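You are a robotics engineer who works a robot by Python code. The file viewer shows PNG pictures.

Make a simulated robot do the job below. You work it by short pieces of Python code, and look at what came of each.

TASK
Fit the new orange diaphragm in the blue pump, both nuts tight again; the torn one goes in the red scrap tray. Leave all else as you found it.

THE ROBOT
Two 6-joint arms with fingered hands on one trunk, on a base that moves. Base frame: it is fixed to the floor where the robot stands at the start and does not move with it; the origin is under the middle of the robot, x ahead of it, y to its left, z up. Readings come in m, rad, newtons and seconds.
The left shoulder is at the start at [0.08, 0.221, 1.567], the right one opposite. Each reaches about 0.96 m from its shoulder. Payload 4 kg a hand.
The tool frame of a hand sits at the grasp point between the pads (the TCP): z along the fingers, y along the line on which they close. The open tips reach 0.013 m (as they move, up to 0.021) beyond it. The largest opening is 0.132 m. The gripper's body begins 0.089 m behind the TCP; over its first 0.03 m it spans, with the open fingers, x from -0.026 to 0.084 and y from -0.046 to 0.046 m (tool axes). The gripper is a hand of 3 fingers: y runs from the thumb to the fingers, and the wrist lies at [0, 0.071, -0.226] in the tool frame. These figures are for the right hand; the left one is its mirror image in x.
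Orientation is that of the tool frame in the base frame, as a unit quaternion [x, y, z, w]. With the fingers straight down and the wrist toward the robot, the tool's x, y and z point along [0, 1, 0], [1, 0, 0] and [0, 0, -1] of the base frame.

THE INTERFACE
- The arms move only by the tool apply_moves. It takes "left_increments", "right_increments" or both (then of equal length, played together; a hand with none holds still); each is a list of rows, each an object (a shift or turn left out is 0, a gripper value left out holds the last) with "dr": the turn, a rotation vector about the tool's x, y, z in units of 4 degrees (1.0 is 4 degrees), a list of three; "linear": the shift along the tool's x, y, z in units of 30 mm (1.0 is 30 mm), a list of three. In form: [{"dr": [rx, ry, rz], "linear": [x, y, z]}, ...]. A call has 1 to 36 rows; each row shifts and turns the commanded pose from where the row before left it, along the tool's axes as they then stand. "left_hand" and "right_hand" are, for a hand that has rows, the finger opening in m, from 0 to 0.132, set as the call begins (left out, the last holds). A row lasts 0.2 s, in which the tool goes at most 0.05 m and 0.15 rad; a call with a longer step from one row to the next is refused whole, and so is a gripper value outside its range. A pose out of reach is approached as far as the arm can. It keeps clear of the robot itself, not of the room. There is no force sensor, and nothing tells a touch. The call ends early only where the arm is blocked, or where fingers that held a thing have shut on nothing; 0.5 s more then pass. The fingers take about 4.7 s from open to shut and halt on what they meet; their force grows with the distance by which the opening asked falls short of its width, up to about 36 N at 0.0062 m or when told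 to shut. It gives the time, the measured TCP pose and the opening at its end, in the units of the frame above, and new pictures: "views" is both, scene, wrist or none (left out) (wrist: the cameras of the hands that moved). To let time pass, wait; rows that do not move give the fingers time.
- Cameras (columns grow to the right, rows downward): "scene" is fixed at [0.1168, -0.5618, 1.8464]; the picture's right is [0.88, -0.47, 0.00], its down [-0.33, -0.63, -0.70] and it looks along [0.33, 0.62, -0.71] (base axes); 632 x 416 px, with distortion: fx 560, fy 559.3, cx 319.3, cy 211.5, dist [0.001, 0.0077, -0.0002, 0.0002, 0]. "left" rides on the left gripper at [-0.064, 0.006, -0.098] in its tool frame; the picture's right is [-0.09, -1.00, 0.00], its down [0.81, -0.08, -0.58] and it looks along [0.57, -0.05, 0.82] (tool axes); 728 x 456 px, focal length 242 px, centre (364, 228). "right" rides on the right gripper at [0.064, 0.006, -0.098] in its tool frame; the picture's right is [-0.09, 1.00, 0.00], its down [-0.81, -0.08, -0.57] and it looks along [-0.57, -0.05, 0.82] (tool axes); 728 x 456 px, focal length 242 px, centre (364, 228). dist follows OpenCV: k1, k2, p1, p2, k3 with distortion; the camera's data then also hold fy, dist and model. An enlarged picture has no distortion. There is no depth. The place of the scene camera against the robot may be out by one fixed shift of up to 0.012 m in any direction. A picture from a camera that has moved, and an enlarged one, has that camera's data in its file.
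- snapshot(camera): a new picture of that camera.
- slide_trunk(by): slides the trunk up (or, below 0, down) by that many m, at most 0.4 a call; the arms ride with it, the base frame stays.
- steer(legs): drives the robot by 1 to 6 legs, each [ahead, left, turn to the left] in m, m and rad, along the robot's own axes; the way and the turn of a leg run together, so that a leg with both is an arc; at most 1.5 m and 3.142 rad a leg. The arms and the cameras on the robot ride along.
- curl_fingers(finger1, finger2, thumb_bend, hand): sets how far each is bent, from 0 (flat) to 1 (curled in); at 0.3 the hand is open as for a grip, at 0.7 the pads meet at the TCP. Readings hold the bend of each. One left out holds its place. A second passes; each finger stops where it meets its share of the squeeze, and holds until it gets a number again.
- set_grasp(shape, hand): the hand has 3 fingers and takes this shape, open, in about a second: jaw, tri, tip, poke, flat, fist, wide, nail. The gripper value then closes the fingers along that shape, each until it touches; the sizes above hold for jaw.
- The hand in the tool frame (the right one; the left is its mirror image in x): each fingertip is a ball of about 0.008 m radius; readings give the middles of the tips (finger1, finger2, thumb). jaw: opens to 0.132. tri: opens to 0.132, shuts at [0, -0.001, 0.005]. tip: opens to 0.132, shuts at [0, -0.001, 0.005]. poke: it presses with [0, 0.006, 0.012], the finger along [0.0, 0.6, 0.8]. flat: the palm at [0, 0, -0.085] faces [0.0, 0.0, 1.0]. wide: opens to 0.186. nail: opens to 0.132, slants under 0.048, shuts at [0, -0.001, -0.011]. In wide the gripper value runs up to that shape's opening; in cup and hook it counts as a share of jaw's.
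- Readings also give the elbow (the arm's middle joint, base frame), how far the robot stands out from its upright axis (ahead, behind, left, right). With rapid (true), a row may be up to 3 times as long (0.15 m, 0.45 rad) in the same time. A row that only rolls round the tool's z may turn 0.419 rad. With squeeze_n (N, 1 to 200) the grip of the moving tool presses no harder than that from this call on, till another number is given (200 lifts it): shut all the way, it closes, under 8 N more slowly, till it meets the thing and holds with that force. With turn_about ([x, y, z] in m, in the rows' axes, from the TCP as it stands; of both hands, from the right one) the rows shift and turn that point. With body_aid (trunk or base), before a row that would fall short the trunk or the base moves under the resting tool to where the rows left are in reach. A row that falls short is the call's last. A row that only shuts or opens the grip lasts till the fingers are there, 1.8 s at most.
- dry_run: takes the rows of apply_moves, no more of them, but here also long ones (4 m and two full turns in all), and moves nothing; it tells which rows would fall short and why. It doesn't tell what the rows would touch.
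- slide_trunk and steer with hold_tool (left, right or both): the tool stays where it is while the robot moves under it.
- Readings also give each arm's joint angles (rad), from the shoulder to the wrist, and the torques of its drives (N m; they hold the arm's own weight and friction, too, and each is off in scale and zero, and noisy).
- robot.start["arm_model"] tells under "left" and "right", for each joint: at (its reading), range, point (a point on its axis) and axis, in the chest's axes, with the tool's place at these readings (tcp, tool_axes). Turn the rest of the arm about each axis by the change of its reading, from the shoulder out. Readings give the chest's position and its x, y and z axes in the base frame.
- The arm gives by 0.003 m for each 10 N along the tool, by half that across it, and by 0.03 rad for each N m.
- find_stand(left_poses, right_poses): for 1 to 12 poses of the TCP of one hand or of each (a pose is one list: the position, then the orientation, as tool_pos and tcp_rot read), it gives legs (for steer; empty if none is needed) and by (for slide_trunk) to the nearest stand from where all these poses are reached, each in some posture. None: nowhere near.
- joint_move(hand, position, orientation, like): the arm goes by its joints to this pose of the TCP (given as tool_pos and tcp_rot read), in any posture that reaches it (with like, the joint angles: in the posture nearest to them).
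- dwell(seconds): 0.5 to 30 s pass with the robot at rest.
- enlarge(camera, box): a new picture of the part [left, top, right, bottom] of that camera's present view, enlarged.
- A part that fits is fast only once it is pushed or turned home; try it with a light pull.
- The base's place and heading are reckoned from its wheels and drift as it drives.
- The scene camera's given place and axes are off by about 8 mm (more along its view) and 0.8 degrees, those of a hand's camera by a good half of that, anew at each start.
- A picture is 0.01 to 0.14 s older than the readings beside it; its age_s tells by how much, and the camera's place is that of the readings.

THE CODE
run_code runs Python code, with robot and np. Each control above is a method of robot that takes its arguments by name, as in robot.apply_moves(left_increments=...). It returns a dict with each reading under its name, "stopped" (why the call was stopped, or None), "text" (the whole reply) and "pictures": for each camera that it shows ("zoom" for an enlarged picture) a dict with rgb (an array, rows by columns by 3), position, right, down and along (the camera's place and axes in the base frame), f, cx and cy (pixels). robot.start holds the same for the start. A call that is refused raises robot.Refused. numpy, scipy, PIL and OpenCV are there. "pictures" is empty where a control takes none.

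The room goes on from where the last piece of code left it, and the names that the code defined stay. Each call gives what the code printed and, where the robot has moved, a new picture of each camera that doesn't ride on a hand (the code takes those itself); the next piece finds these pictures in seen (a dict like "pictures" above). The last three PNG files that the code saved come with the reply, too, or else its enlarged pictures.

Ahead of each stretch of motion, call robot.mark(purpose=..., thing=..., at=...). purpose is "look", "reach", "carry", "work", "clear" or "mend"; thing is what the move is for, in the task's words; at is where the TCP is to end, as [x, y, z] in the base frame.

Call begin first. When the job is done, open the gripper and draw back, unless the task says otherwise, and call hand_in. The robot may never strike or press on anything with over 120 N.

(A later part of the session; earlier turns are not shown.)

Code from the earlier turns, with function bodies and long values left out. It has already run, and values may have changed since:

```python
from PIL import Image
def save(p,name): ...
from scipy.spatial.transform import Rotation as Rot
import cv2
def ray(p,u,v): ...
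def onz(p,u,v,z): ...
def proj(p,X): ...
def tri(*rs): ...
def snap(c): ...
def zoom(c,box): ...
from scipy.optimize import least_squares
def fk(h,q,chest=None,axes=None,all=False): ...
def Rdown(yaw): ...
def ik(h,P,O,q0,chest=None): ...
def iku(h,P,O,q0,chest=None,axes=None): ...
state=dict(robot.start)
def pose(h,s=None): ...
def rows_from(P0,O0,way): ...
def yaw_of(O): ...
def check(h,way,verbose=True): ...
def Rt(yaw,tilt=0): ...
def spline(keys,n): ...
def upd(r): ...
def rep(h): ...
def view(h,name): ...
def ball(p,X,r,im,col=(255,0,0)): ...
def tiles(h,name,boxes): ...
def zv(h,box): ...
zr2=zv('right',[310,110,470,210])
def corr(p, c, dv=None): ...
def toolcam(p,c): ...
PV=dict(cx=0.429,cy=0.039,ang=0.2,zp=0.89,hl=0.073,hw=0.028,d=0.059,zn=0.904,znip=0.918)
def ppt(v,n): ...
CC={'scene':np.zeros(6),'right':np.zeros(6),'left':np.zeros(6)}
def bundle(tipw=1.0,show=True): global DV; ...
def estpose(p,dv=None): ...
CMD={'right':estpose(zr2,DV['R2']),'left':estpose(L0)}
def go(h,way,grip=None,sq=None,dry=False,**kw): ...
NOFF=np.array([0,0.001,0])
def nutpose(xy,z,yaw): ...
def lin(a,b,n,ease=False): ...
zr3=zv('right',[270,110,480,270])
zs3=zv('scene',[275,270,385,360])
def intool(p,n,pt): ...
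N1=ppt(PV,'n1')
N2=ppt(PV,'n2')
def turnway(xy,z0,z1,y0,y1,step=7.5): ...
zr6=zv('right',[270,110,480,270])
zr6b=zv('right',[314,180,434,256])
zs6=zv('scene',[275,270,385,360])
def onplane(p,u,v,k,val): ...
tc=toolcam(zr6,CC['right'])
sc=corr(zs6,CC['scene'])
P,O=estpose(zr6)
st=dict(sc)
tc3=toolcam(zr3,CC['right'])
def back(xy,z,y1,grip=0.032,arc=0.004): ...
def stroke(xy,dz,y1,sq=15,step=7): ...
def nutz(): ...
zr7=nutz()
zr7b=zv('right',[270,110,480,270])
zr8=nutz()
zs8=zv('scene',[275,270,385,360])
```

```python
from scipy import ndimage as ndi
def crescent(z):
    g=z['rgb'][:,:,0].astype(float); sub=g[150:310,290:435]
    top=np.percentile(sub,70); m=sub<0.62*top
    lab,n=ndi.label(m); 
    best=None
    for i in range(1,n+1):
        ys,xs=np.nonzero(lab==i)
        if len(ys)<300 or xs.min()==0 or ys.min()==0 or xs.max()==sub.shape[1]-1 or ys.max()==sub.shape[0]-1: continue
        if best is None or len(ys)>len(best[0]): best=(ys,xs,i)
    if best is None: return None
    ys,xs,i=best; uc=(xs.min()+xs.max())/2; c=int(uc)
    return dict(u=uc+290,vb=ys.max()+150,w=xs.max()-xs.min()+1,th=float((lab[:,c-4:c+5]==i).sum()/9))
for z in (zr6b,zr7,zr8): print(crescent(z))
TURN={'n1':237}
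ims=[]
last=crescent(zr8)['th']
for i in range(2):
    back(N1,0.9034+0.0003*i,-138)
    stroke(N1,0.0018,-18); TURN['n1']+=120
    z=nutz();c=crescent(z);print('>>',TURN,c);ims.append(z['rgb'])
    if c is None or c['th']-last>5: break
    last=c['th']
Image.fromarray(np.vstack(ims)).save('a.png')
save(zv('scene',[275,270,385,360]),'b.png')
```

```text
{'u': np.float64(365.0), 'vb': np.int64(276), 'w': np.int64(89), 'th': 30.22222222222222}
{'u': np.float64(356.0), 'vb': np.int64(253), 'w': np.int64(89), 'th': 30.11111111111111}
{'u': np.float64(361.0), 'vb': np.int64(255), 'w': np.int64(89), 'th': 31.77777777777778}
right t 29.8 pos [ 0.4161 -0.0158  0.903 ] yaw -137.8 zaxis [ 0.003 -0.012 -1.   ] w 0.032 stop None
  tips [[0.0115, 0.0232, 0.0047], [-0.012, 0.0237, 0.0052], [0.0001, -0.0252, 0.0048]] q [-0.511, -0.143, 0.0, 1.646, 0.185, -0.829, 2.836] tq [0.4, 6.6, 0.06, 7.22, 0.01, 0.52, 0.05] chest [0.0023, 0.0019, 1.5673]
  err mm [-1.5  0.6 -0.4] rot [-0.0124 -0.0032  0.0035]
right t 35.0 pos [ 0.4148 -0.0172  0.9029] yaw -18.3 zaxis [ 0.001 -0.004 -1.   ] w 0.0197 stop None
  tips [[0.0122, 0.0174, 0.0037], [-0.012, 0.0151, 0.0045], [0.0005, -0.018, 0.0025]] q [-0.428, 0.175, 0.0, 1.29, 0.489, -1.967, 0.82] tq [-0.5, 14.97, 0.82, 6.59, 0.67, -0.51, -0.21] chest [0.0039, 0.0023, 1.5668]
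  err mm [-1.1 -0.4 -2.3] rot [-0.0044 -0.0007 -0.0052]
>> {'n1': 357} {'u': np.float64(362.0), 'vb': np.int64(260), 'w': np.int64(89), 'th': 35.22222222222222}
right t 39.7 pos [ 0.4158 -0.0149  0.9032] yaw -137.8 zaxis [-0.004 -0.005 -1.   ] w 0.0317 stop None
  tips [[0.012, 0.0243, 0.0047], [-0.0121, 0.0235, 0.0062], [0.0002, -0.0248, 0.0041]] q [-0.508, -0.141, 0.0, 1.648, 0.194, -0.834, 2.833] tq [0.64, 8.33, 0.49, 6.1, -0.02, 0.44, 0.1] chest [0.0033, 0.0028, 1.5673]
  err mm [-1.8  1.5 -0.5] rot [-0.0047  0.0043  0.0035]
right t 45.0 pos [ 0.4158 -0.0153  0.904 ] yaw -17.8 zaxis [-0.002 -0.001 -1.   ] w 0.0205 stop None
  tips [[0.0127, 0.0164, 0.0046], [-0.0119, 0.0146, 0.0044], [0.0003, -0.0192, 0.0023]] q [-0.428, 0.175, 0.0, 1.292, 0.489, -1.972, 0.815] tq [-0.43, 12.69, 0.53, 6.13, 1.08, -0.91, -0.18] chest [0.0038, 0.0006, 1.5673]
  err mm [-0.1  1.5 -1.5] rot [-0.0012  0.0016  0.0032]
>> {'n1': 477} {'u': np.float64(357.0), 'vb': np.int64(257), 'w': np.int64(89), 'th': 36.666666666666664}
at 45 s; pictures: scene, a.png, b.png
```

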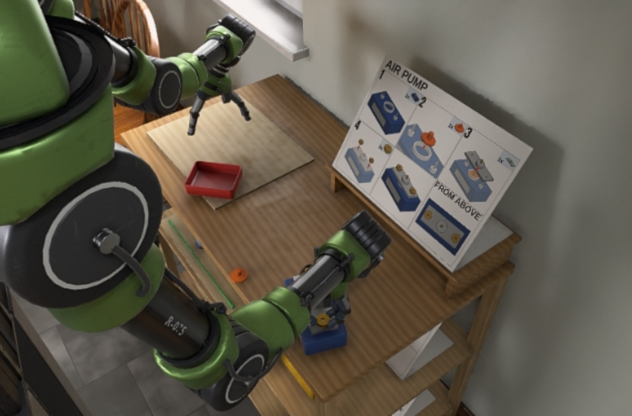

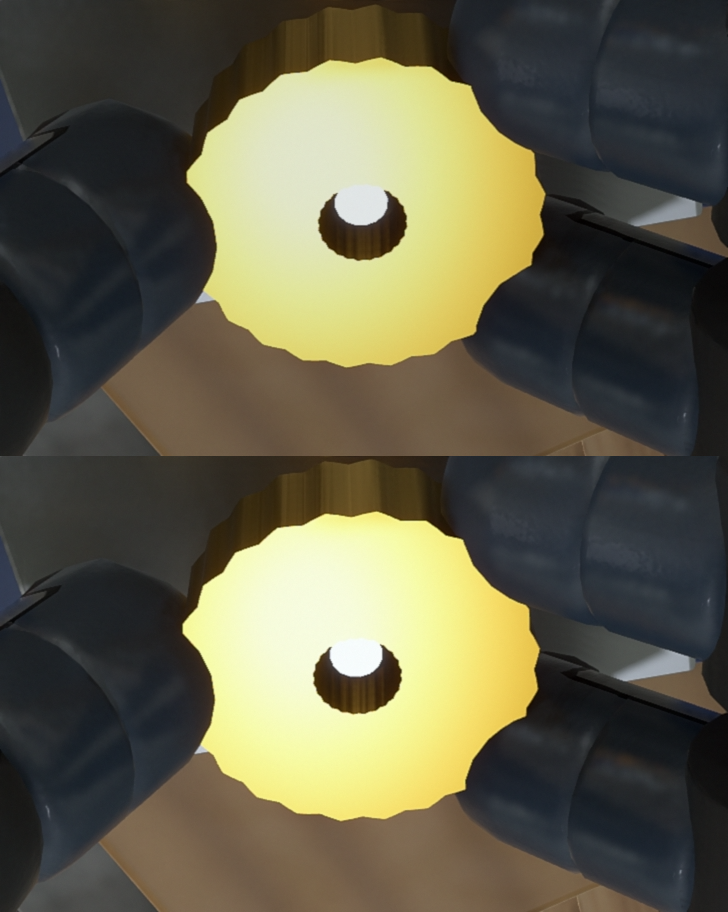

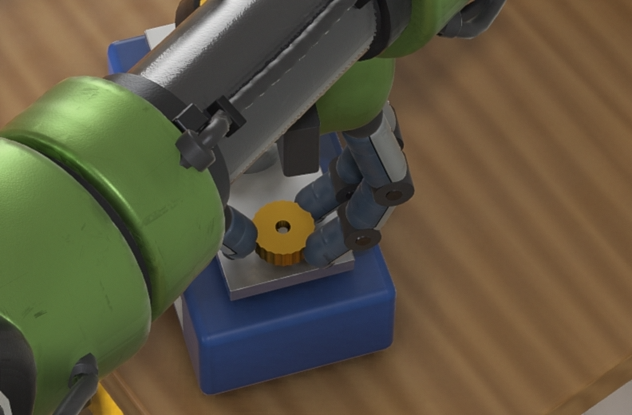

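```python
def rep(h):
    P,O=pose(h); print(h,'t',state['t'],'pos',P,'yaw %.1f'%yaw_of(O),'w',state[h+'_grip_width'],'stop',state['stopped'],'tq',state[h+'_joint torques'],end='')
def unscrew(key,xy,z0,n,y0=-138,y1=-18,lift=0.0022):
    global last
    ims=[]
    for i in range(n):
        back(xy,z0+TURN[key]/360*0.001,y0)
        stroke(xy,lift,y1); TURN[key]+=y1-y0
        z=nutz();c=crescent(z);print('>>',TURN,c);ims.append(z['rgb'])
        if c is None or abs(c['th']-last-2.2*(y1-y0)/120)>2.5: break
        last=c['th']
    Image.fromarray(np.vstack(ims)).save('a.png')
    save(zv('scene',[275,250,385,360]),'b.png')
unscrew('n1',N1,0.9026,2)
```

```text
right t 49.8 pos [ 0.4164 -0.0157  0.9034] yaw -137.9 w 0.0313 stop None tq [0.48, 7.2, -0.03, 6.14, -0.02, 0.4, 0.06]  err mm [-1.2  0.7 -0.5] rot [-0.0053 -0.002   0.0017]
right t 55.0 pos [ 0.4142 -0.0162  0.9055] yaw -18.0 w 0.0176 stop None tq [-1.27, 14.58, -0.01, 5.96, 1.14, -0.69, -0.3]  err mm [-1.7  0.6 -0.6] rot [-0.0032 -0.0024  0.0004]
>> {'n1': 597} {'u': np.float64(367.0), 'vb': np.int64(252), 'w': np.int64(89), 'th': 39.888888888888886}
right t 59.8 pos [ 0.4155 -0.0161  0.9041] yaw -137.9 w 0.0325 stop None tq [0.21, 8.64, 0.9, 7.24, -0.04, 0.37, 0.21]  err mm [-2.1  0.3 -0.2] rot [-0.0045 -0.0002  0.0017]
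right t 65.3 pos [ 0.4151 -0.0166  0.9036] yaw -17.8 w 0.0201 stop None tq [-1.46, 14.6, -0.27, 6.2, 1.94, -0.72, -0.5]  err mm [-0.8  0.2 -2.9] rot [-0.0032 -0.0024  0.0032]
>> {'n1': 717} {'u': np.float64(361.0), 'vb': np.int64(249), 'w': np.int64(89), 'th': 43.666666666666664}
at 65 s; pictures: scene, a.png, b.png
```

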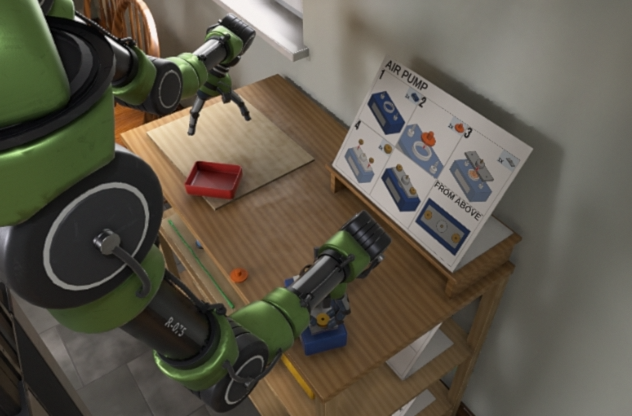

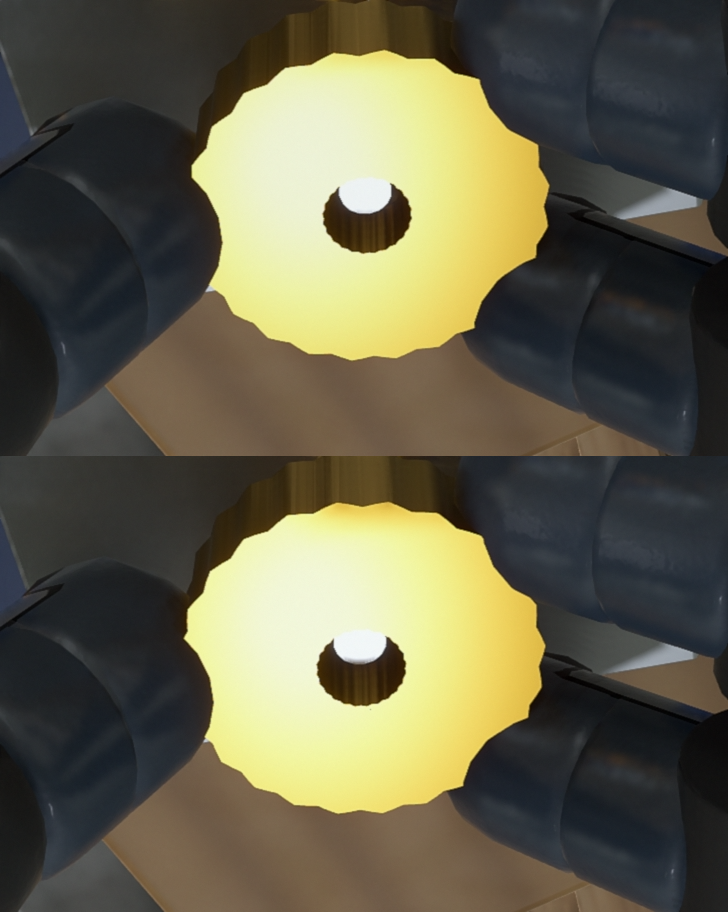

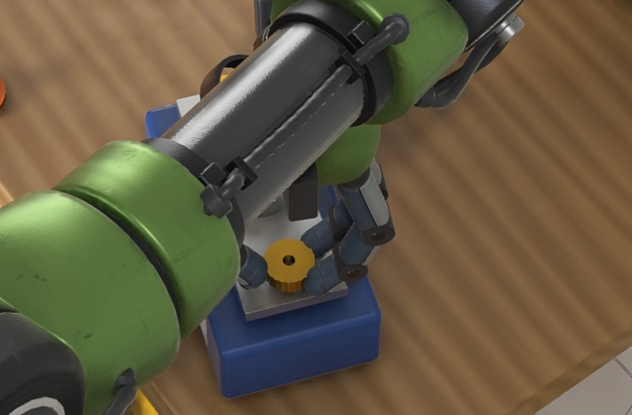

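```python
save(zv('scene',[395,115,455,180]),'a.png')
z=zv('scene',[275,270,385,360])
def shift(a,b,box):
    l,t,r_,bt=box
    A=cv2.cvtColor(a['rgb'][t:bt,l:r_],cv2.COLOR_RGB2GRAY).astype(np.float32);B=cv2.cvtColor(b['rgb'][t:bt,l:r_],cv2.COLOR_RGB2GRAY).astype(np.float32)
    w=np.eye(2,3,dtype=np.float32);cc,w=cv2.findTransformECC(A,B,w,cv2.MOTION_EUCLIDEAN);return cc,w
print(shift(zs3,z,(180,325,410,405)));save(z,'b.png')
print(state['robot x, y, heading'],state['chest position'])
```

```text
(0.974658143927179, array([[ 1.    , -0.0055,  0.5829],
       [ 0.0055,  1.    , -0.9772]], dtype=float32))
[-0.0003, -0.0046, -0.004] [0.005, -0.0007, 1.5671]
at 65 s; pictures: a.png, b.png
```

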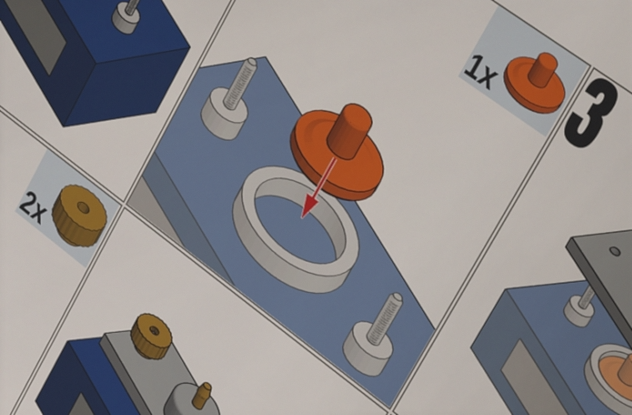

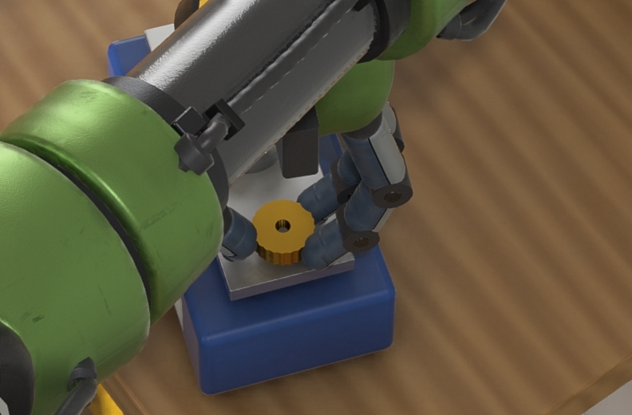

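```python
def nuttop(z,seed=None):
    # top face of an uncovered nut: centre in tool frame from its outline (known radius)
    im=cv2.GaussianBlur(z['rgb'],(0,0),1.0).astype(float)
    tc=toolcam(z,CC[z['h']])
    if seed is None: seed=proj(tc,np.array([0,0.001-0.008,0]))
    u,v=int(seed[0]),int(seed[1]); ref=np.median(im[v-3:v+4,u-3:u+4].reshape(-1,3),0)
    m=np.abs(im-ref).max(2)<11
    m=ndi.binary_opening(m,iterations=4); lab,n=ndi.label(m); m=ndi.binary_fill_holes(lab==lab[v,u])
    c=max(cv2.findContours(m.astype(np.uint8),cv2.RETR_EXTERNAL,cv2.CHAIN_APPROX_NONE)[0],key=len)[:,0]
    pts=np.array([onplane(tc,a,b,2,0.0) for a,b in c])
    s=least_squares(lambda x:np.linalg.norm(pts[:,:2]-x[:2],axis=1)-x[2],[*pts[:,:2].mean(0),0.014],loss='cauchy',f_scale=0.0002,x_scale=0.001)
    X=np.array([s.x[0],s.x[1],0]);k=RN/s.x[2]
    return tc['position']+(X-tc['position'])*k,s.x[2],np.mean(np.abs(s.fun)<0.0004)
RN=0.0137
print(nuttop(zr3),nuttop(zr7b),nuttop(zr7), nuttop(zr2,(220,330)),intool(zr2,'R2','n1'))
back(N1,0.9026+717/360*0.00125,-138)
z=zv('right',[270,110,480,270]);print(nuttop(z));save(z,'a.png')
```

```text
(array([-0.0035,  0.    ,  0.004 ]), np.float64(0.013144743041408948), np.float64(0.5571428571428572)) (array([-0.0024,  0.0002,  0.0049]), np.float64(0.013017291616434251), np.float64(0.5579399141630901)) (array([-0.002 ,  0.0002,  0.004 ]), np.float64(0.01314318326284452), np.float64(0.5225225225225225)) (array([-0.0042, -0.0007,  0.0467]), np.float64(0.009139561007426033), np.float64(0.7364085667215815)) (array([-0.0015, -0.0005,  0.0415]), array([ 0.4176, -0.0187,  0.9449]))
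right t 70.0 pos [ 0.415  -0.0155  0.9043] yaw -137.9 w 0.031 stop None tq [0.31, 7.01, 0.0, 6.63, -0.14, 0.54, 0.16]  err mm [-2.6  0.9 -0.8] rot [-0.001   0.0026  0.0017]
(array([-0.0005, -0.001 ,  0.0038]), np.float64(0.013170402250277652), np.float64(0.5426008968609866))
at 70 s; pictures: scene, a.png
```

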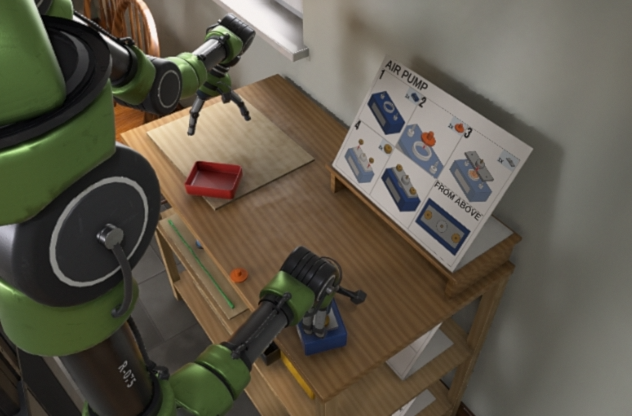

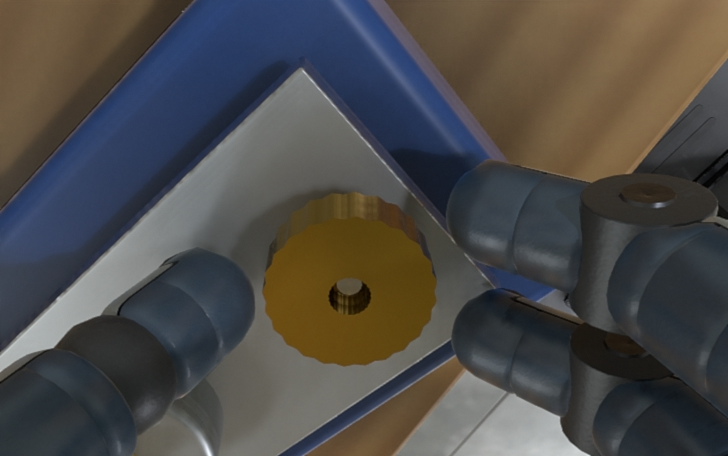

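```python
RN=0.01309; PITCH=0.00125
def recentre(xy,ztop,gain=0.9):
    z=zv('right',[270,110,480,270]);X,rad,fr=nuttop(z)
    P,O=CMD['right'];Pt=np.array([xy[0],xy[1],ztop])-O@X;d=Pt-P
    ok=fr>0.35 and np.linalg.norm(d)<0.005
    print('   nut in tool',(X*1000).round(1),'corr',(d*1000).round(1),'fit %.2f'%fr,ok)
    if ok: CMD['right']=(P+gain*d,O)
    return ok,z
def stroke(xy,z0,dz,y1,sq=15,step=7):
    P,O=CMD['right'];y0=yaw_of(O)
    return go('right',[nutpose(xy,z0,y0)]*2+turnway(xy,z0,z0+dz,y0,y1,step),grip=0.0,sq=sq)
def ztop(key): return PV['zn']+TURN[key]/360*PITCH
recentre(N1,ztop('n1'))
g=nutpose(N1,ztop('n1')-0.0005,-138)
go('right',[g]*6+turnway(N1,g[0][2],g[0][2]+0.0022,-138,-18,7),grip=0.0,sq=15);TURN['n1']+=120
z=nutz();c=crescent(z);print('>>',TURN,c);save(z,'a.png')
```

```text
nut in tool [ 2.2 -0.8 -0.7] corr [-2.8  0.4  0.1] fit 0.54 True
right t 75.3 pos [ 0.4136 -0.016   0.9047] yaw -17.8 w 0.0174 stop None tq [1.41, 14.98, 0.48, 6.48, -0.02, -0.26, -0.07]  err mm [-2.3  0.8 -2.9] rot [0.0004 0.0028 0.0032]
>> {'n1': 837} {'u': np.float64(372.5), 'vb': np.int64(261), 'w': np.int64(90), 'th': 48.55555555555556}
at 75 s; pictures: scene, a.png
```

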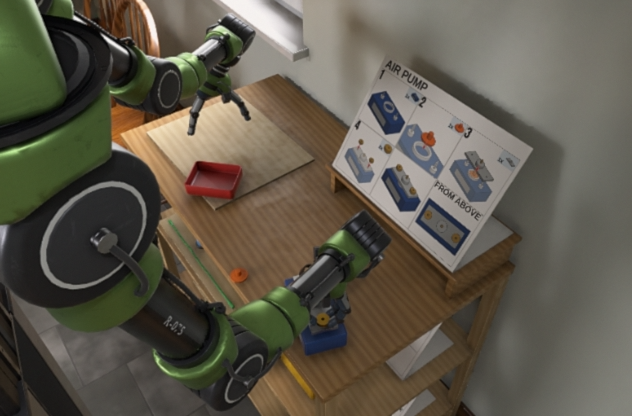

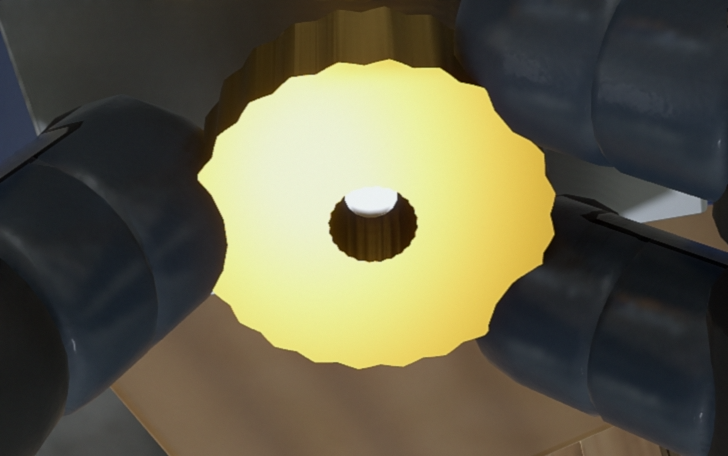

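```python
def stroke(xy,z0,dz,y1,sq=15,step=8.1):
    P,O=CMD['right'];y0=yaw_of(O);g=nutpose(xy,z0,y0)
    if np.linalg.norm(g[0]-P)<0.001:
        w=[(P,O)]; CMD['right']=(P,O); c=P+O@NOFF
        w+=turnway(c,P[2],P[2]+dz,y0,y1,step)
    else: w=[g]*5+turnway(xy,z0,z0+dz,y0,y1,step)
    return go('right',w,grip=0.0,sq=sq)
def unscrew(key,xy,n,y0=-138,y1=-18,lift=0.0022):
    global last
    ims=[]
    for i in range(n):
        back(xy,ztop(key)-0.0008,y0)
        ok,z=recentre(xy,ztop(key))
        if not ok: ims.append(z['rgb']);break
        stroke(xy,ztop(key)-0.0008,lift,y1); TURN[key]+=y1-y0
        z=nutz();c=crescent(z);print('>>',TURN,c);ims.append(z['rgb'][130:320,200:520])
        if c is None or abs(c['th']-last-2.8*(y1-y0)/120)>3: break
        last=c['th']
    W=max(i.shape[1] for i in ims)
    Image.fromarray(np.vstack([np.pad(i,((0,0),(0,W-i.shape[1]),(0,0))) for i in ims])).save('a.png')
    save(zv('scene',[275,270,385,360]),'b.png')
last=c['th']
unscrew('n1',N1,2)
```

```text
right t 80.1 pos [ 0.4176 -0.0143  0.9047] yaw -137.6 w 0.0311 stop None tq [-0.16, 8.01, 0.51, 6.21, 0.1, 0.57, 0.14]  err mm [-0.   2.1 -0.9] rot [-0.0081  0.0014  0.0062]
   nut in tool [ 0.7  1.1 -1.2] corr [-0.4  0.5 -0.4] fit 0.56 True
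right t 84.8 pos [ 0.4142 -0.015   0.9042] yaw -17.7 w 0.0187 stop None tq [0.88, 15.75, 0.12, 7.43, -0.04, -0.19, -0.01]  err mm [-1.4  1.3 -3.2] rot [0.0037 0.0051 0.006 ]
>> {'n1': 957} {'u': np.float64(365.5), 'vb': np.int64(267), 'w': np.int64(90), 'th': 53.44444444444444}
right t 89.5 pos [ 0.4179 -0.0148  0.904 ] yaw -137.6 w 0.0317 stop None tq [0.58, 7.85, 0.67, 7.03, 0.04, 0.45, 0.15]  err mm [ 0.3  1.6 -2. ] rot [-0.0018  0.0008  0.0062]
   nut in tool [-0.   1.7 -1.1] corr [ 0.5  0.4 -0.3] fit 0.59 True
right t 94.1 pos [ 0.4155 -0.0161  0.9041] yaw -17.7 w 0.0194 stop None tq [1.45, 16.49, 0.61, 7.35, -0.28, -0.09, 0.01]  err mm [-0.9  0.3 -3.8] rot [0.0021 0.004  0.006 ]
>> {'n1': 1077} {'u': np.float64(363.5), 'vb': np.int64(275), 'w': np.int64(90), 'th': 57.666666666666664}
at 94 s; pictures: scene, a.png, b.png
```

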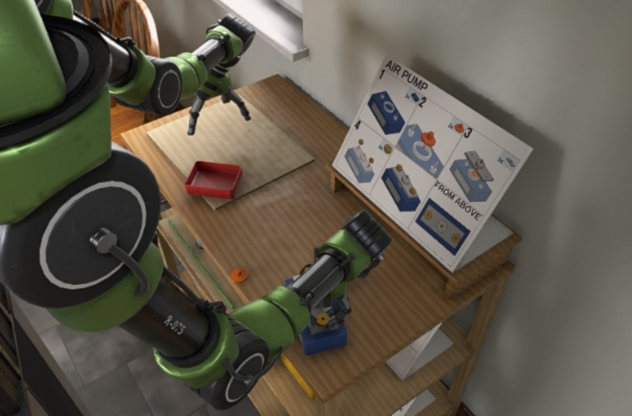

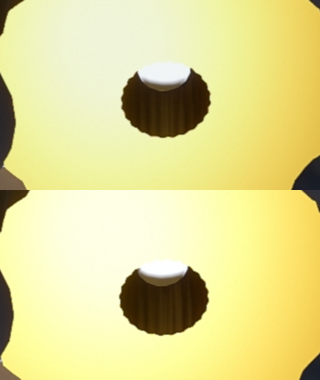

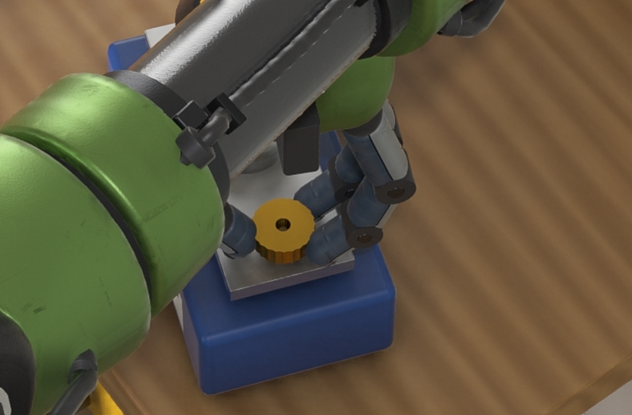

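```python
def scene_rise(z,ref=None):
    ref=ref or zs6
    t=ref['rgb'][205:250,266:300].astype(np.float32); s=z['rgb'][185:260,258:308].astype(np.float32)
    # top rim of nut: column profile of yellowness
    def yel(im): 
        f=im.astype(float); return np.clip((f[:,:,0]-f[:,:,2]-30)/60,0,1)
    y=yel(z['rgb'][180:216,274:294]); return 216-y.sum(0).mean()
sc=corr(zs6,CC['scene']);k=(proj(sc,N1)-proj(sc,N1+[0,0,0.001]))[1];print(k)
z=zv('scene',[275,270,385,360])
for a in (zs6,zs8,z): print(scene_rise(a),(scene_rise(zs6)-scene_rise(a))/k)
```

```text
1.3076021198537546
202.955 0.0
202.0 0.7303444874399729
198.8075 3.1718363996411036
at 94 s; pictures: 105_zoom.png
```

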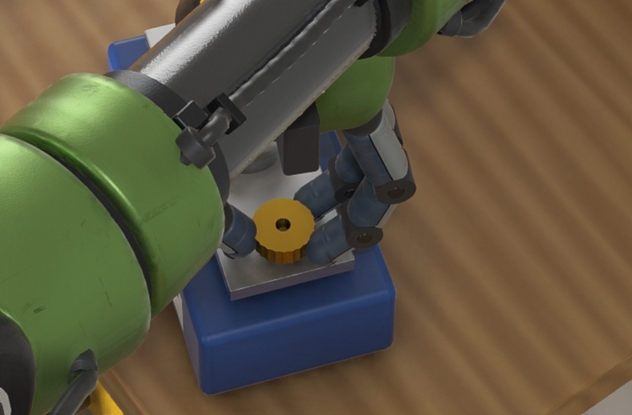

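```python
PITCH=0.001
def rise1():
    z=zv('scene',[275,270,385,360]);return (scene_rise(zs6)-scene_rise(z))/1.3076,z
def unscrew(key,xy,n,risef,y0=-138,y1=-18,lift=0.0022):
    ims=[];r0,zs=risef()
    for i in range(n):
        back(xy,ztop(key)-0.0005,y0)
        ok,z=recentre(xy,ztop(key))
        if not ok: ims.append(z['rgb']);break
        stroke(xy,ztop(key)-0.0005,lift,y1); TURN[key]+=y1-y0
        z=nutz();c=crescent(z);r1,zs=risef();print('>>',TURN,c,'rise %.2f'%r1);ims.append(z['rgb'][130:320,200:520])
        if c is None or state['stopped'] or not -0.1<r1-r0<0.9: break
        r0=r1
    W=max(i.shape[1] for i in ims)
    Image.fromarray(np.vstack([np.pad(i,((0,0),(0,W-i.shape[1]),(0,0))) for i in ims])).save('a.png')
    save(zs,'b.png')
unscrew('n1',N1,3,rise1)
```

```text
right t 98.8 pos [ 0.4175 -0.0164  0.9027] yaw -137.6 w 0.0339 stop None tq [0.44, 6.64, 0.49, 6.44, -0.08, 0.54, 0.18]  err mm [-0.1 -0.  -3.2] rot [-0.0089 -0.0004  0.0062]
   nut in tool [-0.2  1.4 -2.4] corr [ 0.5  0.1 -1.9] fit 0.57 True
right t 103.5 pos [ 0.4151 -0.0143  0.9054] yaw -17.7 w 0.0201 stop None tq [1.4, 15.67, 0.79, 7.07, 0.07, -0.34, 0.04]  err mm [-0.8  2.5 -2.7] rot [0.0004 0.0028 0.0048]
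>> {'n1': 1197} {'u': np.float64(360.0), 'vb': np.int64(266), 'w': np.int64(89), 'th': 60.77777777777778} rise 3.49
right t 108.2 pos [ 0.418  -0.0153  0.9059] yaw -137.6 w 0.032 stop None tq [0.43, 7.89, 0.5, 6.39, -0.11, 0.48, 0.14]  err mm [ 0.4  1.1 -0.4] rot [0.0008 0.0018 0.0062]
   nut in tool [ 0.3  1.4 -0.9] corr [ 0.1  0.6 -0.4] fit 0.57 True
right t 112.8 pos [ 0.4146 -0.0148  0.9059] yaw -17.5 w 0.02 stop None tq [0.98, 15.37, 0.17, 6.88, 0.09, -0.23, -0.05]  err mm [-1.4  1.5 -2.2] rot [0.0041 0.0079 0.0088]
>> {'n1': 1317} {'u': np.float64(365.5), 'vb': np.int64(269), 'w': np.int64(90), 'th': 65.33333333333333} rise 3.82
right t 117.6 pos [ 0.4162 -0.0149  0.905 ] yaw -137.8 w 0.0317 stop None tq [0.33, 8.35, 0.65, 6.8, 0.02, 0.37, 0.06]  err mm [-1.4  1.5 -1.6] rot [-0.0026 -0.001   0.0035]
   nut in tool [ 0.3  1.5 -1.4] corr [ 0.2  0.6 -0.9] fit 0.57 True
right t 122.3 pos [ 0.4154 -0.0161  0.9055] yaw -17.6 w 0.0194 stop None tq [1.72, 16.35, -0.04, 7.69, 0.16, -0.09, -0.14]  err mm [-0.7  0.1 -2.5] rot [0.0021 0.004  0.0076]
>> {'n1': 1437} {'u': np.float64(360.5), 'vb': np.int64(272), 'w': np.int64(90), 'th': 74.44444444444444} rise 4.20
at 122 s; pictures: scene, a.png, b.png
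```

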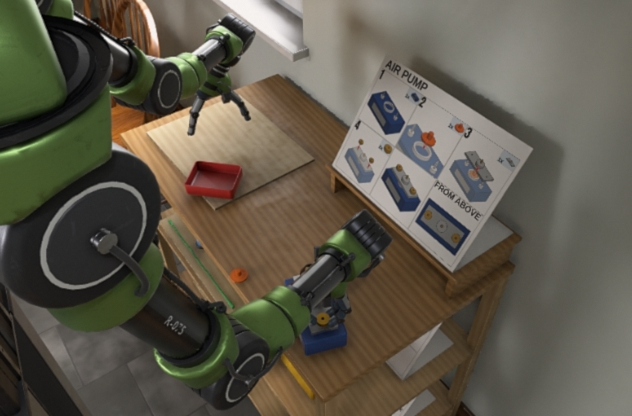

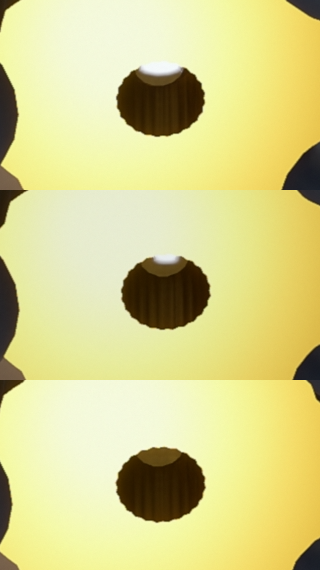

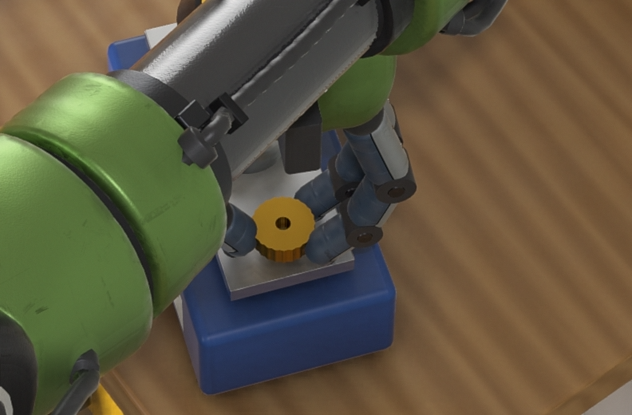

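```python
def virt(xy,z,d):
    c=np.array(xy[:2])-d[:2]; zz=z-d[2]
    w=[nutpose(N1,CMD['right'][0][2],-80),nutpose(c,zz,-100),nutpose(c,zz,-138)]+[nutpose(c,zz,y) for y in np.linspace(-127,203,31)]
    t=robot.dry_run(right_increments=rows_from(*CMD['right'],w))['text'].split('\n')[0]
    qs=check('right',w,False)
    print(d,z,t[:170],'| j6',qs[:,5].min().round(2),'j4',qs[:,3].min().round(2),'j7',qs[2,6].round(2),qs[-1,6].round(2))
for d in [(0,-0.08,0),(0,-0.1,0),(0,-0.12,0),(0,-0.14,0),(0,-0.16,0),(0,-0.19,0),(-0.08,0,0),(-0.1,0,0),(-0.12,0,0),(-0.14,0,0)]:
    virt(N1,0.91,np.array(d))
for d in [(0,0,0),(-0.1,0,0),(-0.1,0,-0.05),(-0.1,0,-0.08),(-0.1,0,-0.1),(-0.1,0,-0.12)]:
    virt(N2,0.907,np.array(d))
```

```text
[ 0.   -0.08  0.  ] 0.91 right hand would fall short: row 17, 18, 19, 20, 21, 22, 23, 24 (row 17: joint 5 at its end (1 is at the shoulder); short by 0.002 m and 0.122 rad; another posture of the | j6 -2.09 j4 1.0 j7 3.09 -2.67
[ 0.  -0.1  0. ] 0.91 right hand would fall short: row 3, 18, 19, 20, 21, 22 (row 3: joint 6 at its end (1 is at the shoulder); short by 0.001 m and 0.07 rad; another posture of the arm reache | j6 -2.06 j4 0.92 j7 3.15 -2.62
[ 0.   -0.12  0.  ] 0.91 right hand would fall short: row 3 (row 3: joint 6 at its end (1 is at the shoulder); short by 0.001 m and 0.105 rad; another posture of the arm reaches the last pose; wi | j6 -2.03 j4 0.83 j7 3.2 -2.58
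[ 0.   -0.14  0.  ] 0.91 right hand would fall short: row 3 (row 3: joint 6 at its end (1 is at the shoulder); short by 0.001 m and 0.14 rad; another posture of the arm reaches the last pose; wit | j6 -1.98 j4 0.72 j7 3.25 -2.54
[ 0.   -0.16  0.  ] 0.91 right hand would fall short: row 3, 4 (row 3: joint 6 at its end (1 is at the shoulder); short by 0.002 m and 0.157 rad; another posture of the arm reaches the last pose; | j6 -1.92 j4 0.57 j7 3.29 -2.49
[ 0.   -0.19  0.  ] 0.91 right hand would fall short: row 3, 4, 18, 19, 20, 21, 22, 23 (row 3: joint 6 at its end (1 is at the shoulder); short by 0.001 m and 0.209 rad; another posture of the ar | j6 -1.75 j4 0.21 j7 3.36 -2.43
[-0.08  0.    0.  ] 0.91 every row is in reach | j6 -2.04 j4 0.85 j7 2.71 -3.05
[-0.1  0.   0. ] 0.91 every row is in reach | j6 -1.98 j4 0.71 j7 2.68 -3.08
[-0.12  0.    0.  ] 0.91 right hand would fall short: row 34 (row 34: joint 6 at its end (1 is at the shoulder); short by 0.002 m and 0.052 rad; no clear posture reaches the last pose from here;  | j6 -1.89 j4 0.51 j7 2.65 -3.11
[-0.14  0.    0.  ] 0.91 right hand would fall short: row 16, 17, 18, 19, 20, 34 (row 16: the arm is stretched; short by 0.002 m and 0.192 rad; no clear posture reaches the last pose from here; i | j6 -1.75 j4 -0.86 j7 2.62 -0.0
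[0 0 0] 0.907 right hand would fall short: row 3 (row 3: joint 6 at its end (1 is at the shoulder); short by 0.001 m and 0.07 rad; another posture of the arm reaches the last pose; wit | j6 -1.97 j4 0.71 j7 3.13 -2.64
[-0.1  0.   0. ] 0.907 right hand would fall short: row 12, 13, 14, 15, 16, 17, 18, 19, 20, 21, 22, 23, 24, 25, 26, 27, 28, 29, 30, 31, 32, 33 (row 12: the arm is stretched; short by 0.001 m an | j6 -1.7 j4 0.21 j7 2.92 -2.8
[-0.1   0.   -0.05] 0.907 right hand would fall short: row 16, 17, 18, 19, 20, 21, 22, 23 (row 16: the arm is stretched; short by 0.004 m and 0.192 rad; another posture of the arm reaches the last | j6 -1.81 j4 0.21 j7 2.95 -2.84
[-0.1   0.   -0.08] 0.907 every row is in reach | j6 -1.95 j4 0.31 j7 2.97 -2.86
[-0.1  0.  -0.1] 0.907 right hand would fall short: row 17, 18, 19, 20, 21 (row 17: joint 5 at its end (1 is at the shoulder); short by 0.002 m and 0.209 rad; another posture of the arm reaches | j6 -2.07 j4 0.55 j7 2.97 -2.87
[-0.1   0.   -0.12] 0.907 right hand would fall short: row 15, 16, 17, 18, 19, 20, 21, 22, 23, 24 (row 15: joint 5 at its end (1 is at the shoulder); short by 0.001 m and 0.192 rad; another postur | j6 -2.16 j4 0.68 j7 2.98 -2.89
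at 122 s; pictures: scene
```

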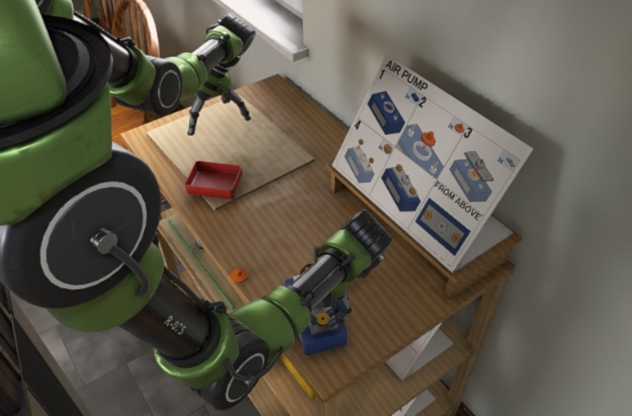

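```python
NOFF=np.zeros(3)
def rows_from(P0,O0,way):
    rows=[]
    for P,O in way:
        l=O0.T@(P-P0)/0.03; d=Rot.from_matrix(O0.T@O).as_rotvec()/np.radians(4)
        l[np.abs(l)<1e-7]=0; d[np.abs(d)<1e-7]=0
        rows.append({'linear':l.tolist(),'dr':d.tolist()})
        P0,O0=P,O
    return rows
P,O=CMD['right'];zt=ztop('n1')
w=[(P,O),nutpose(N1,zt+0.01,-24),nutpose(N1,zt+0.02,-32)]+[nutpose(N1,zt+0.02,y) for y in np.linspace(-32,-142,9)[1:]]
go('right',w,grip=0.036)
robot.mark(purpose='reach',thing='near nut of the pump',at=CMD['right'][0].tolist())
r=upd(robot.steer(legs=[[-0.105,0,0]],hold_tool='right'));print(r['text'])
z=zv('right',[270,110,480,270]);save(z,'a.png');print(nuttop(z,proj(toolcam(z,CC['right']),np.array([0,-0.008,0.02]))))
```

```text
right t 126.0 pos [ 0.4187 -0.0161  0.9269] yaw -141.8 w 0.0366 stop None tq [0.4, 6.56, 0.34, 7.27, 0.01, 0.46, 0.11]  err mm [ 1.8  1.  -0.5] rot [-0.0036  0.0018  0.0035]
t: 129.2
left_tool_pos: [0.3364, 0.5949, 0.9729]
left_tcp_rot: [0.707, 0.708, -0.002, 0.0]
left_grip_width: 0.1318
left_shape: jaw
left_bend: [0.3, 0.3, 0.3]
left_fingertips: [[-0.0119, 0.0745, 0.0045], [0.0121, 0.0731, 0.0058], [0.0002, -0.0746, 0.0042]]
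left_joint angles: [0.712, 0.562, 0.0, 0.915, -0.478, -1.995, -0.794]
left_joint torques: [0.76, 17.97, -2.33, 5.96, -0.36, -0.14, 0.46]
left_elbow: [0.1492, 0.3731, 1.2708]
right_tool_pos: [0.4175, -0.0168, 0.9256]
right_tcp_rot: [0.9, -0.437, 0.0, 0.002]
right_grip_width: 0.0366
right_shape: jaw
right_bend: [0.59, 0.59, 0.59]
right_fingertips: [[0.0117, 0.0261, 0.005], [-0.012, 0.026, 0.005], [0.0002, -0.0264, 0.004]]
right_joint angles: [-0.394, 0.101, 0.0, 1.449, 0.223, -0.883, 2.786]
right_joint torques: [0.33, 13.28, -0.32, 6.82, -0.01, 0.5, 0.22]
right_elbow: [0.0462, -0.1924, 1.1964]
trunk travel left (down, up): [-0.82, 0.02]
robot x, y, heading: [-0.1044, -0.0006, -0.002]
stands out: [0.582, 0.29, 0.65, 0.312]
chest position: [-0.1022, 0.002, 1.5675]
chest axes: [[1.0, -0.0007, -0.0021], [0.0007, 1.0, -0.0014], [0.0021, 0.0014, 1.0]]
(array([-0.0017, -0.0003,  0.0215]), np.float64(0.010643496387009496), np.float64(0.6070528967254408))
at 129 s; pictures: scene, a.png
```

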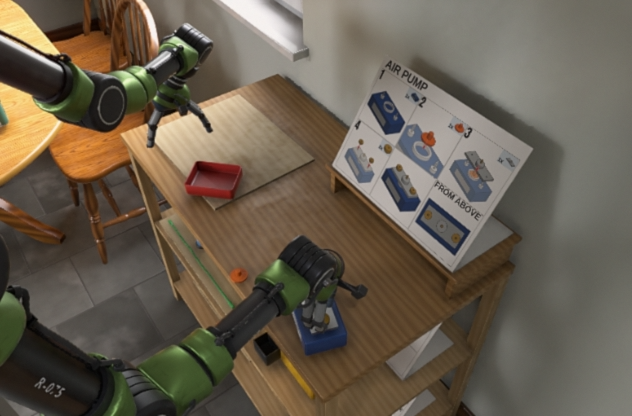

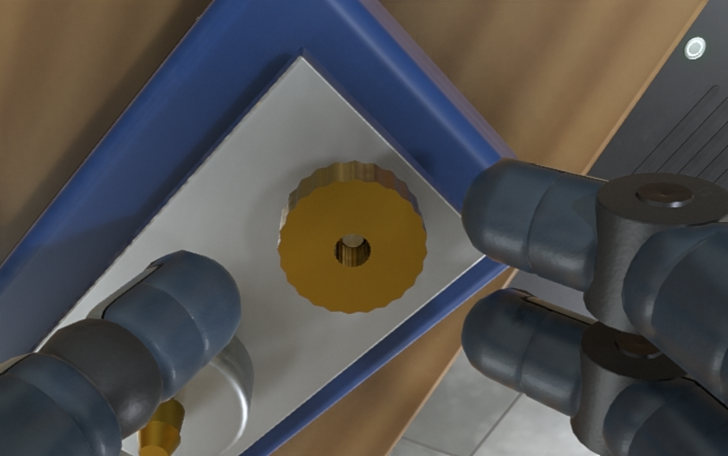

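```python
def recentre(xy,ztop,gain=0.9,lim=0.005):
    P,O=CMD['right'];z=zv('right',[270,110,480,270])
    X,rad,fr=nuttop(z,proj(toolcam(z,CC['right']),np.array([0,-0.008,P[2]-ztop])))
    Pt=np.array([xy[0],xy[1],ztop])-O@X;d=Pt-P
    ok=fr>0.35 and np.linalg.norm(d)<lim
    print('   nut in tool',(X*1000).round(1),'corr',(d*1000).round(1),'fit %.2f'%fr,ok)
    if ok: CMD['right']=(P+gain*d,O)
    return ok,z
CMD['right']=(CMD['right'][0],Rot.from_rotvec([-0.003,0.001,0.004]).as_matrix()@CMD['right'][1])
recentre(N1,zt,0.8)
g=nutpose(N1,zt-0.0005,-145)
go('right',lin(CMD['right'],g,3),grip=0.033)
recentre(N1,zt)
w=turnway(CMD['right'][0],CMD['right'][0][2],CMD['right'][0][2],-145,190,10)
print(len(w));go('right',w,dry=True);check('right',w);
```

```text
nut in tool [-1.4 -0.3 21.2] corr [ 0.7 -1.2  1.2] fit 0.61 True
right t 130.4 pos [ 0.4168 -0.0157  0.9042] yaw -145.2 w 0.0325 stop None tq [0.66, 12.69, -0.25, 6.55, -0.01, 0.3, 0.06]  err mm [-0.1  1.4 -2.7] rot [ 0.0001  0.0045 -0.0032]
   nut in tool [-3.8 -0.8  4.1] corr [ 1.6 -3.6  4.6] fit 0.33 False
34
every row is in reach | max step 0.0 0.172
min [-0.577  0.106  0.     0.65  -0.704 -1.945 -2.734  0.   ] 
max [-0.284  0.596  0.     1.385  0.705 -0.832  2.59   0.   ]
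at 130 s; pictures: scene, 144_zoom.png, 146_zoom.png
```

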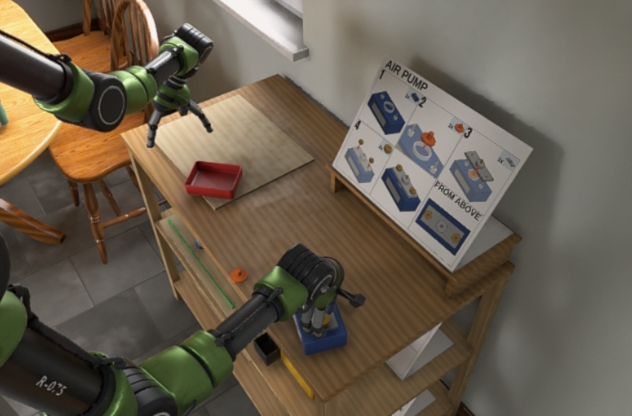

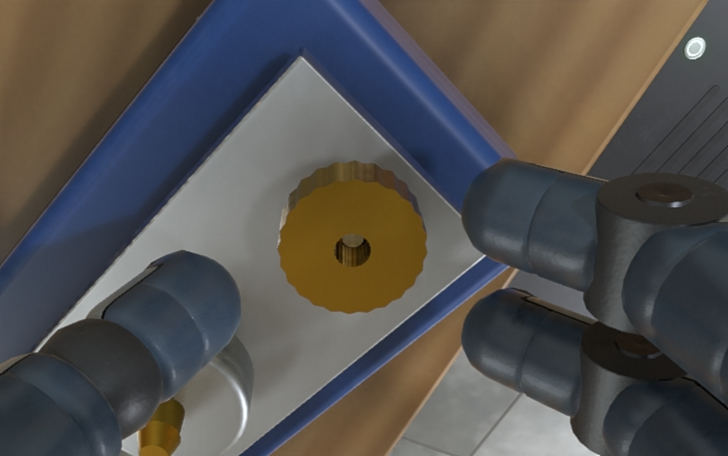

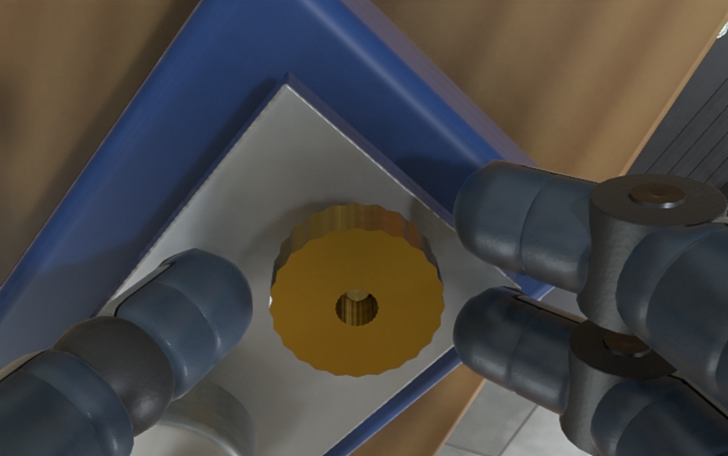

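```python
def nuttop(z,seed=None):
    im=cv2.GaussianBlur(z['rgb'],(0,0),1.0).astype(float)
    tc=toolcam(z,CC[z['h']])
    if seed is None: seed=proj(tc,np.array([0,0.001-0.008,0]))
    u,v=int(seed[0]),int(seed[1]); ref=np.median(im[v-3:v+4,u-3:u+4].reshape(-1,3),0)
    yy,xx=np.mgrid[:im.shape[0],:im.shape[1]];xx=(xx-u)/100;yy=(yy-v)/100
    A=np.stack([xx*0+1,xx,yy],-1)
    for it in range(3):
        m=np.abs(im-ref).max(2)<(7 if it<2 else 11)
        m=ndi.binary_opening(m,iterations=4); lab,n=ndi.label(m); m=lab==lab[v,u]
        e=ndi.binary_erosion(m,iterations=3)
        ref=A@np.linalg.lstsq(A[e],im[e],rcond=None)[0]
    m=ndi.binary_fill_holes(m)
    c=max(cv2.findContours(m.astype(np.uint8),cv2.RETR_EXTERNAL,cv2.CHAIN_APPROX_NONE)[0],key=len)[:,0]
    pts=np.array([onplane(tc,a,b,2,0.0) for a,b in c])
    s=least_squares(lambda x:np.linalg.norm(pts[:,:2]-x[:2],axis=1)-x[2],[*pts[:,:2].mean(0),0.014],loss='cauchy',f_scale=0.0005,x_scale=0.001)
    X=np.array([s.x[0],s.x[1],0]);k=RN/s.x[2]
    return tc['position']+(X-tc['position'])*k,s.x[2],np.mean(np.abs(s.fun)<0.0004)
print(nuttop(zr3),nuttop(zr7b),nuttop(zr2,(220,330)))
z=zv('right',[270,110,480,270]);print(nuttop(z))
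```

```text
(array([ 0.0003,  0.0003, -0.0016]), np.float64(0.01331150024243188), np.float64(0.9819004524886877)) (array([ 0.0013,  0.0005, -0.0007]), np.float64(0.01319308007371341), np.float64(0.9887133182844243)) (array([-0.0009, -0.0005,  0.0396]), np.float64(0.00920014163355264), np.float64(1.0))
(array([ 0.0017,  0.0003, -0.0031]), np.float64(0.013544081966020544), np.float64(1.0))
at 130 s; pictures: 149_zoom.png
```

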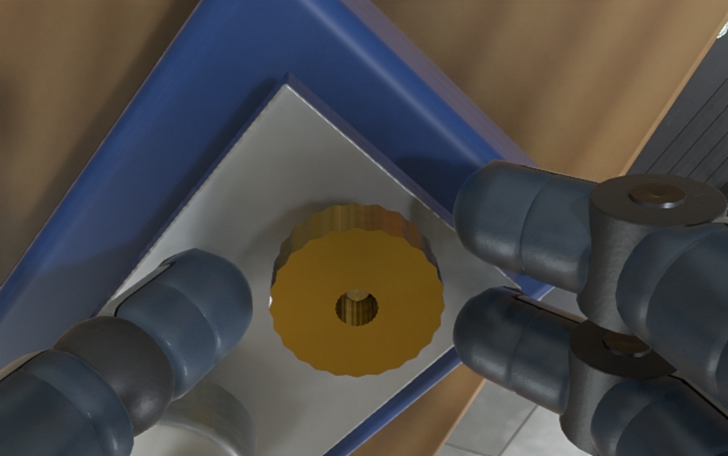

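```python
RN=0.01326
def longstroke(xy,z0,y0,y1,sq=15,step=10.5):
    P,O=CMD['right'];g=nutpose(xy,z0,y0)
    if np.linalg.norm(g[0]-P)<0.001: w=[(P,O)]+turnway(P,P[2],P[2],y0,y1,step)
    else: w=[g]*4+turnway(xy,z0,z0,y0,y1,step)
    return go('right',w,grip=0.0,sq=sq)
def lifttest(dz=0.003):
    a=zv('right',[270,110,480,270]);P,O=CMD['right']
    go('right',[(P+[0,0,dz],O)])
    b=zv('right',[270,110,480,270]);return a,b
recentre(N1,zt)
robot.mark(purpose='work',thing='near nut of the pump',at=[N1[0],N1[1],zt])
longstroke(N1,zt+0.0003,-145,190);TURN['n1']+=335
a,b=lifttest()
Image.fromarray(np.vstack([a['rgb'],b['rgb']])).save('a.png');r1,zs=rise1();print(r1);save(zs,'b.png')
```

```text
nut in tool [ 1.   0.3 -2.1] corr [-0.3  1.  -1.6] fit 1.00 True
right t 138.2 pos [ 0.4177 -0.0168  0.906 ] yaw -169.9 w 0.0172 stop None tq [1.13, 13.19, 0.72, 6.29, -0.29, 0.74, 0.12]  err mm [ 0.8  0.3 -1.7] rot [-0.0013 -0.0015  0.0024]
right t 139.1 pos [ 0.4185 -0.0154  0.9101] yaw -170.0 w 0.0175 stop None tq [1.6, 12.07, 0.66, 6.9, -0.1, 0.37, 0.06]  err mm [ 1.6  1.7 -0.6] rot [-0.0026 -0.0031 -0.0004]
7.136484143978799
at 139 s; pictures: scene, a.png, b.png
```

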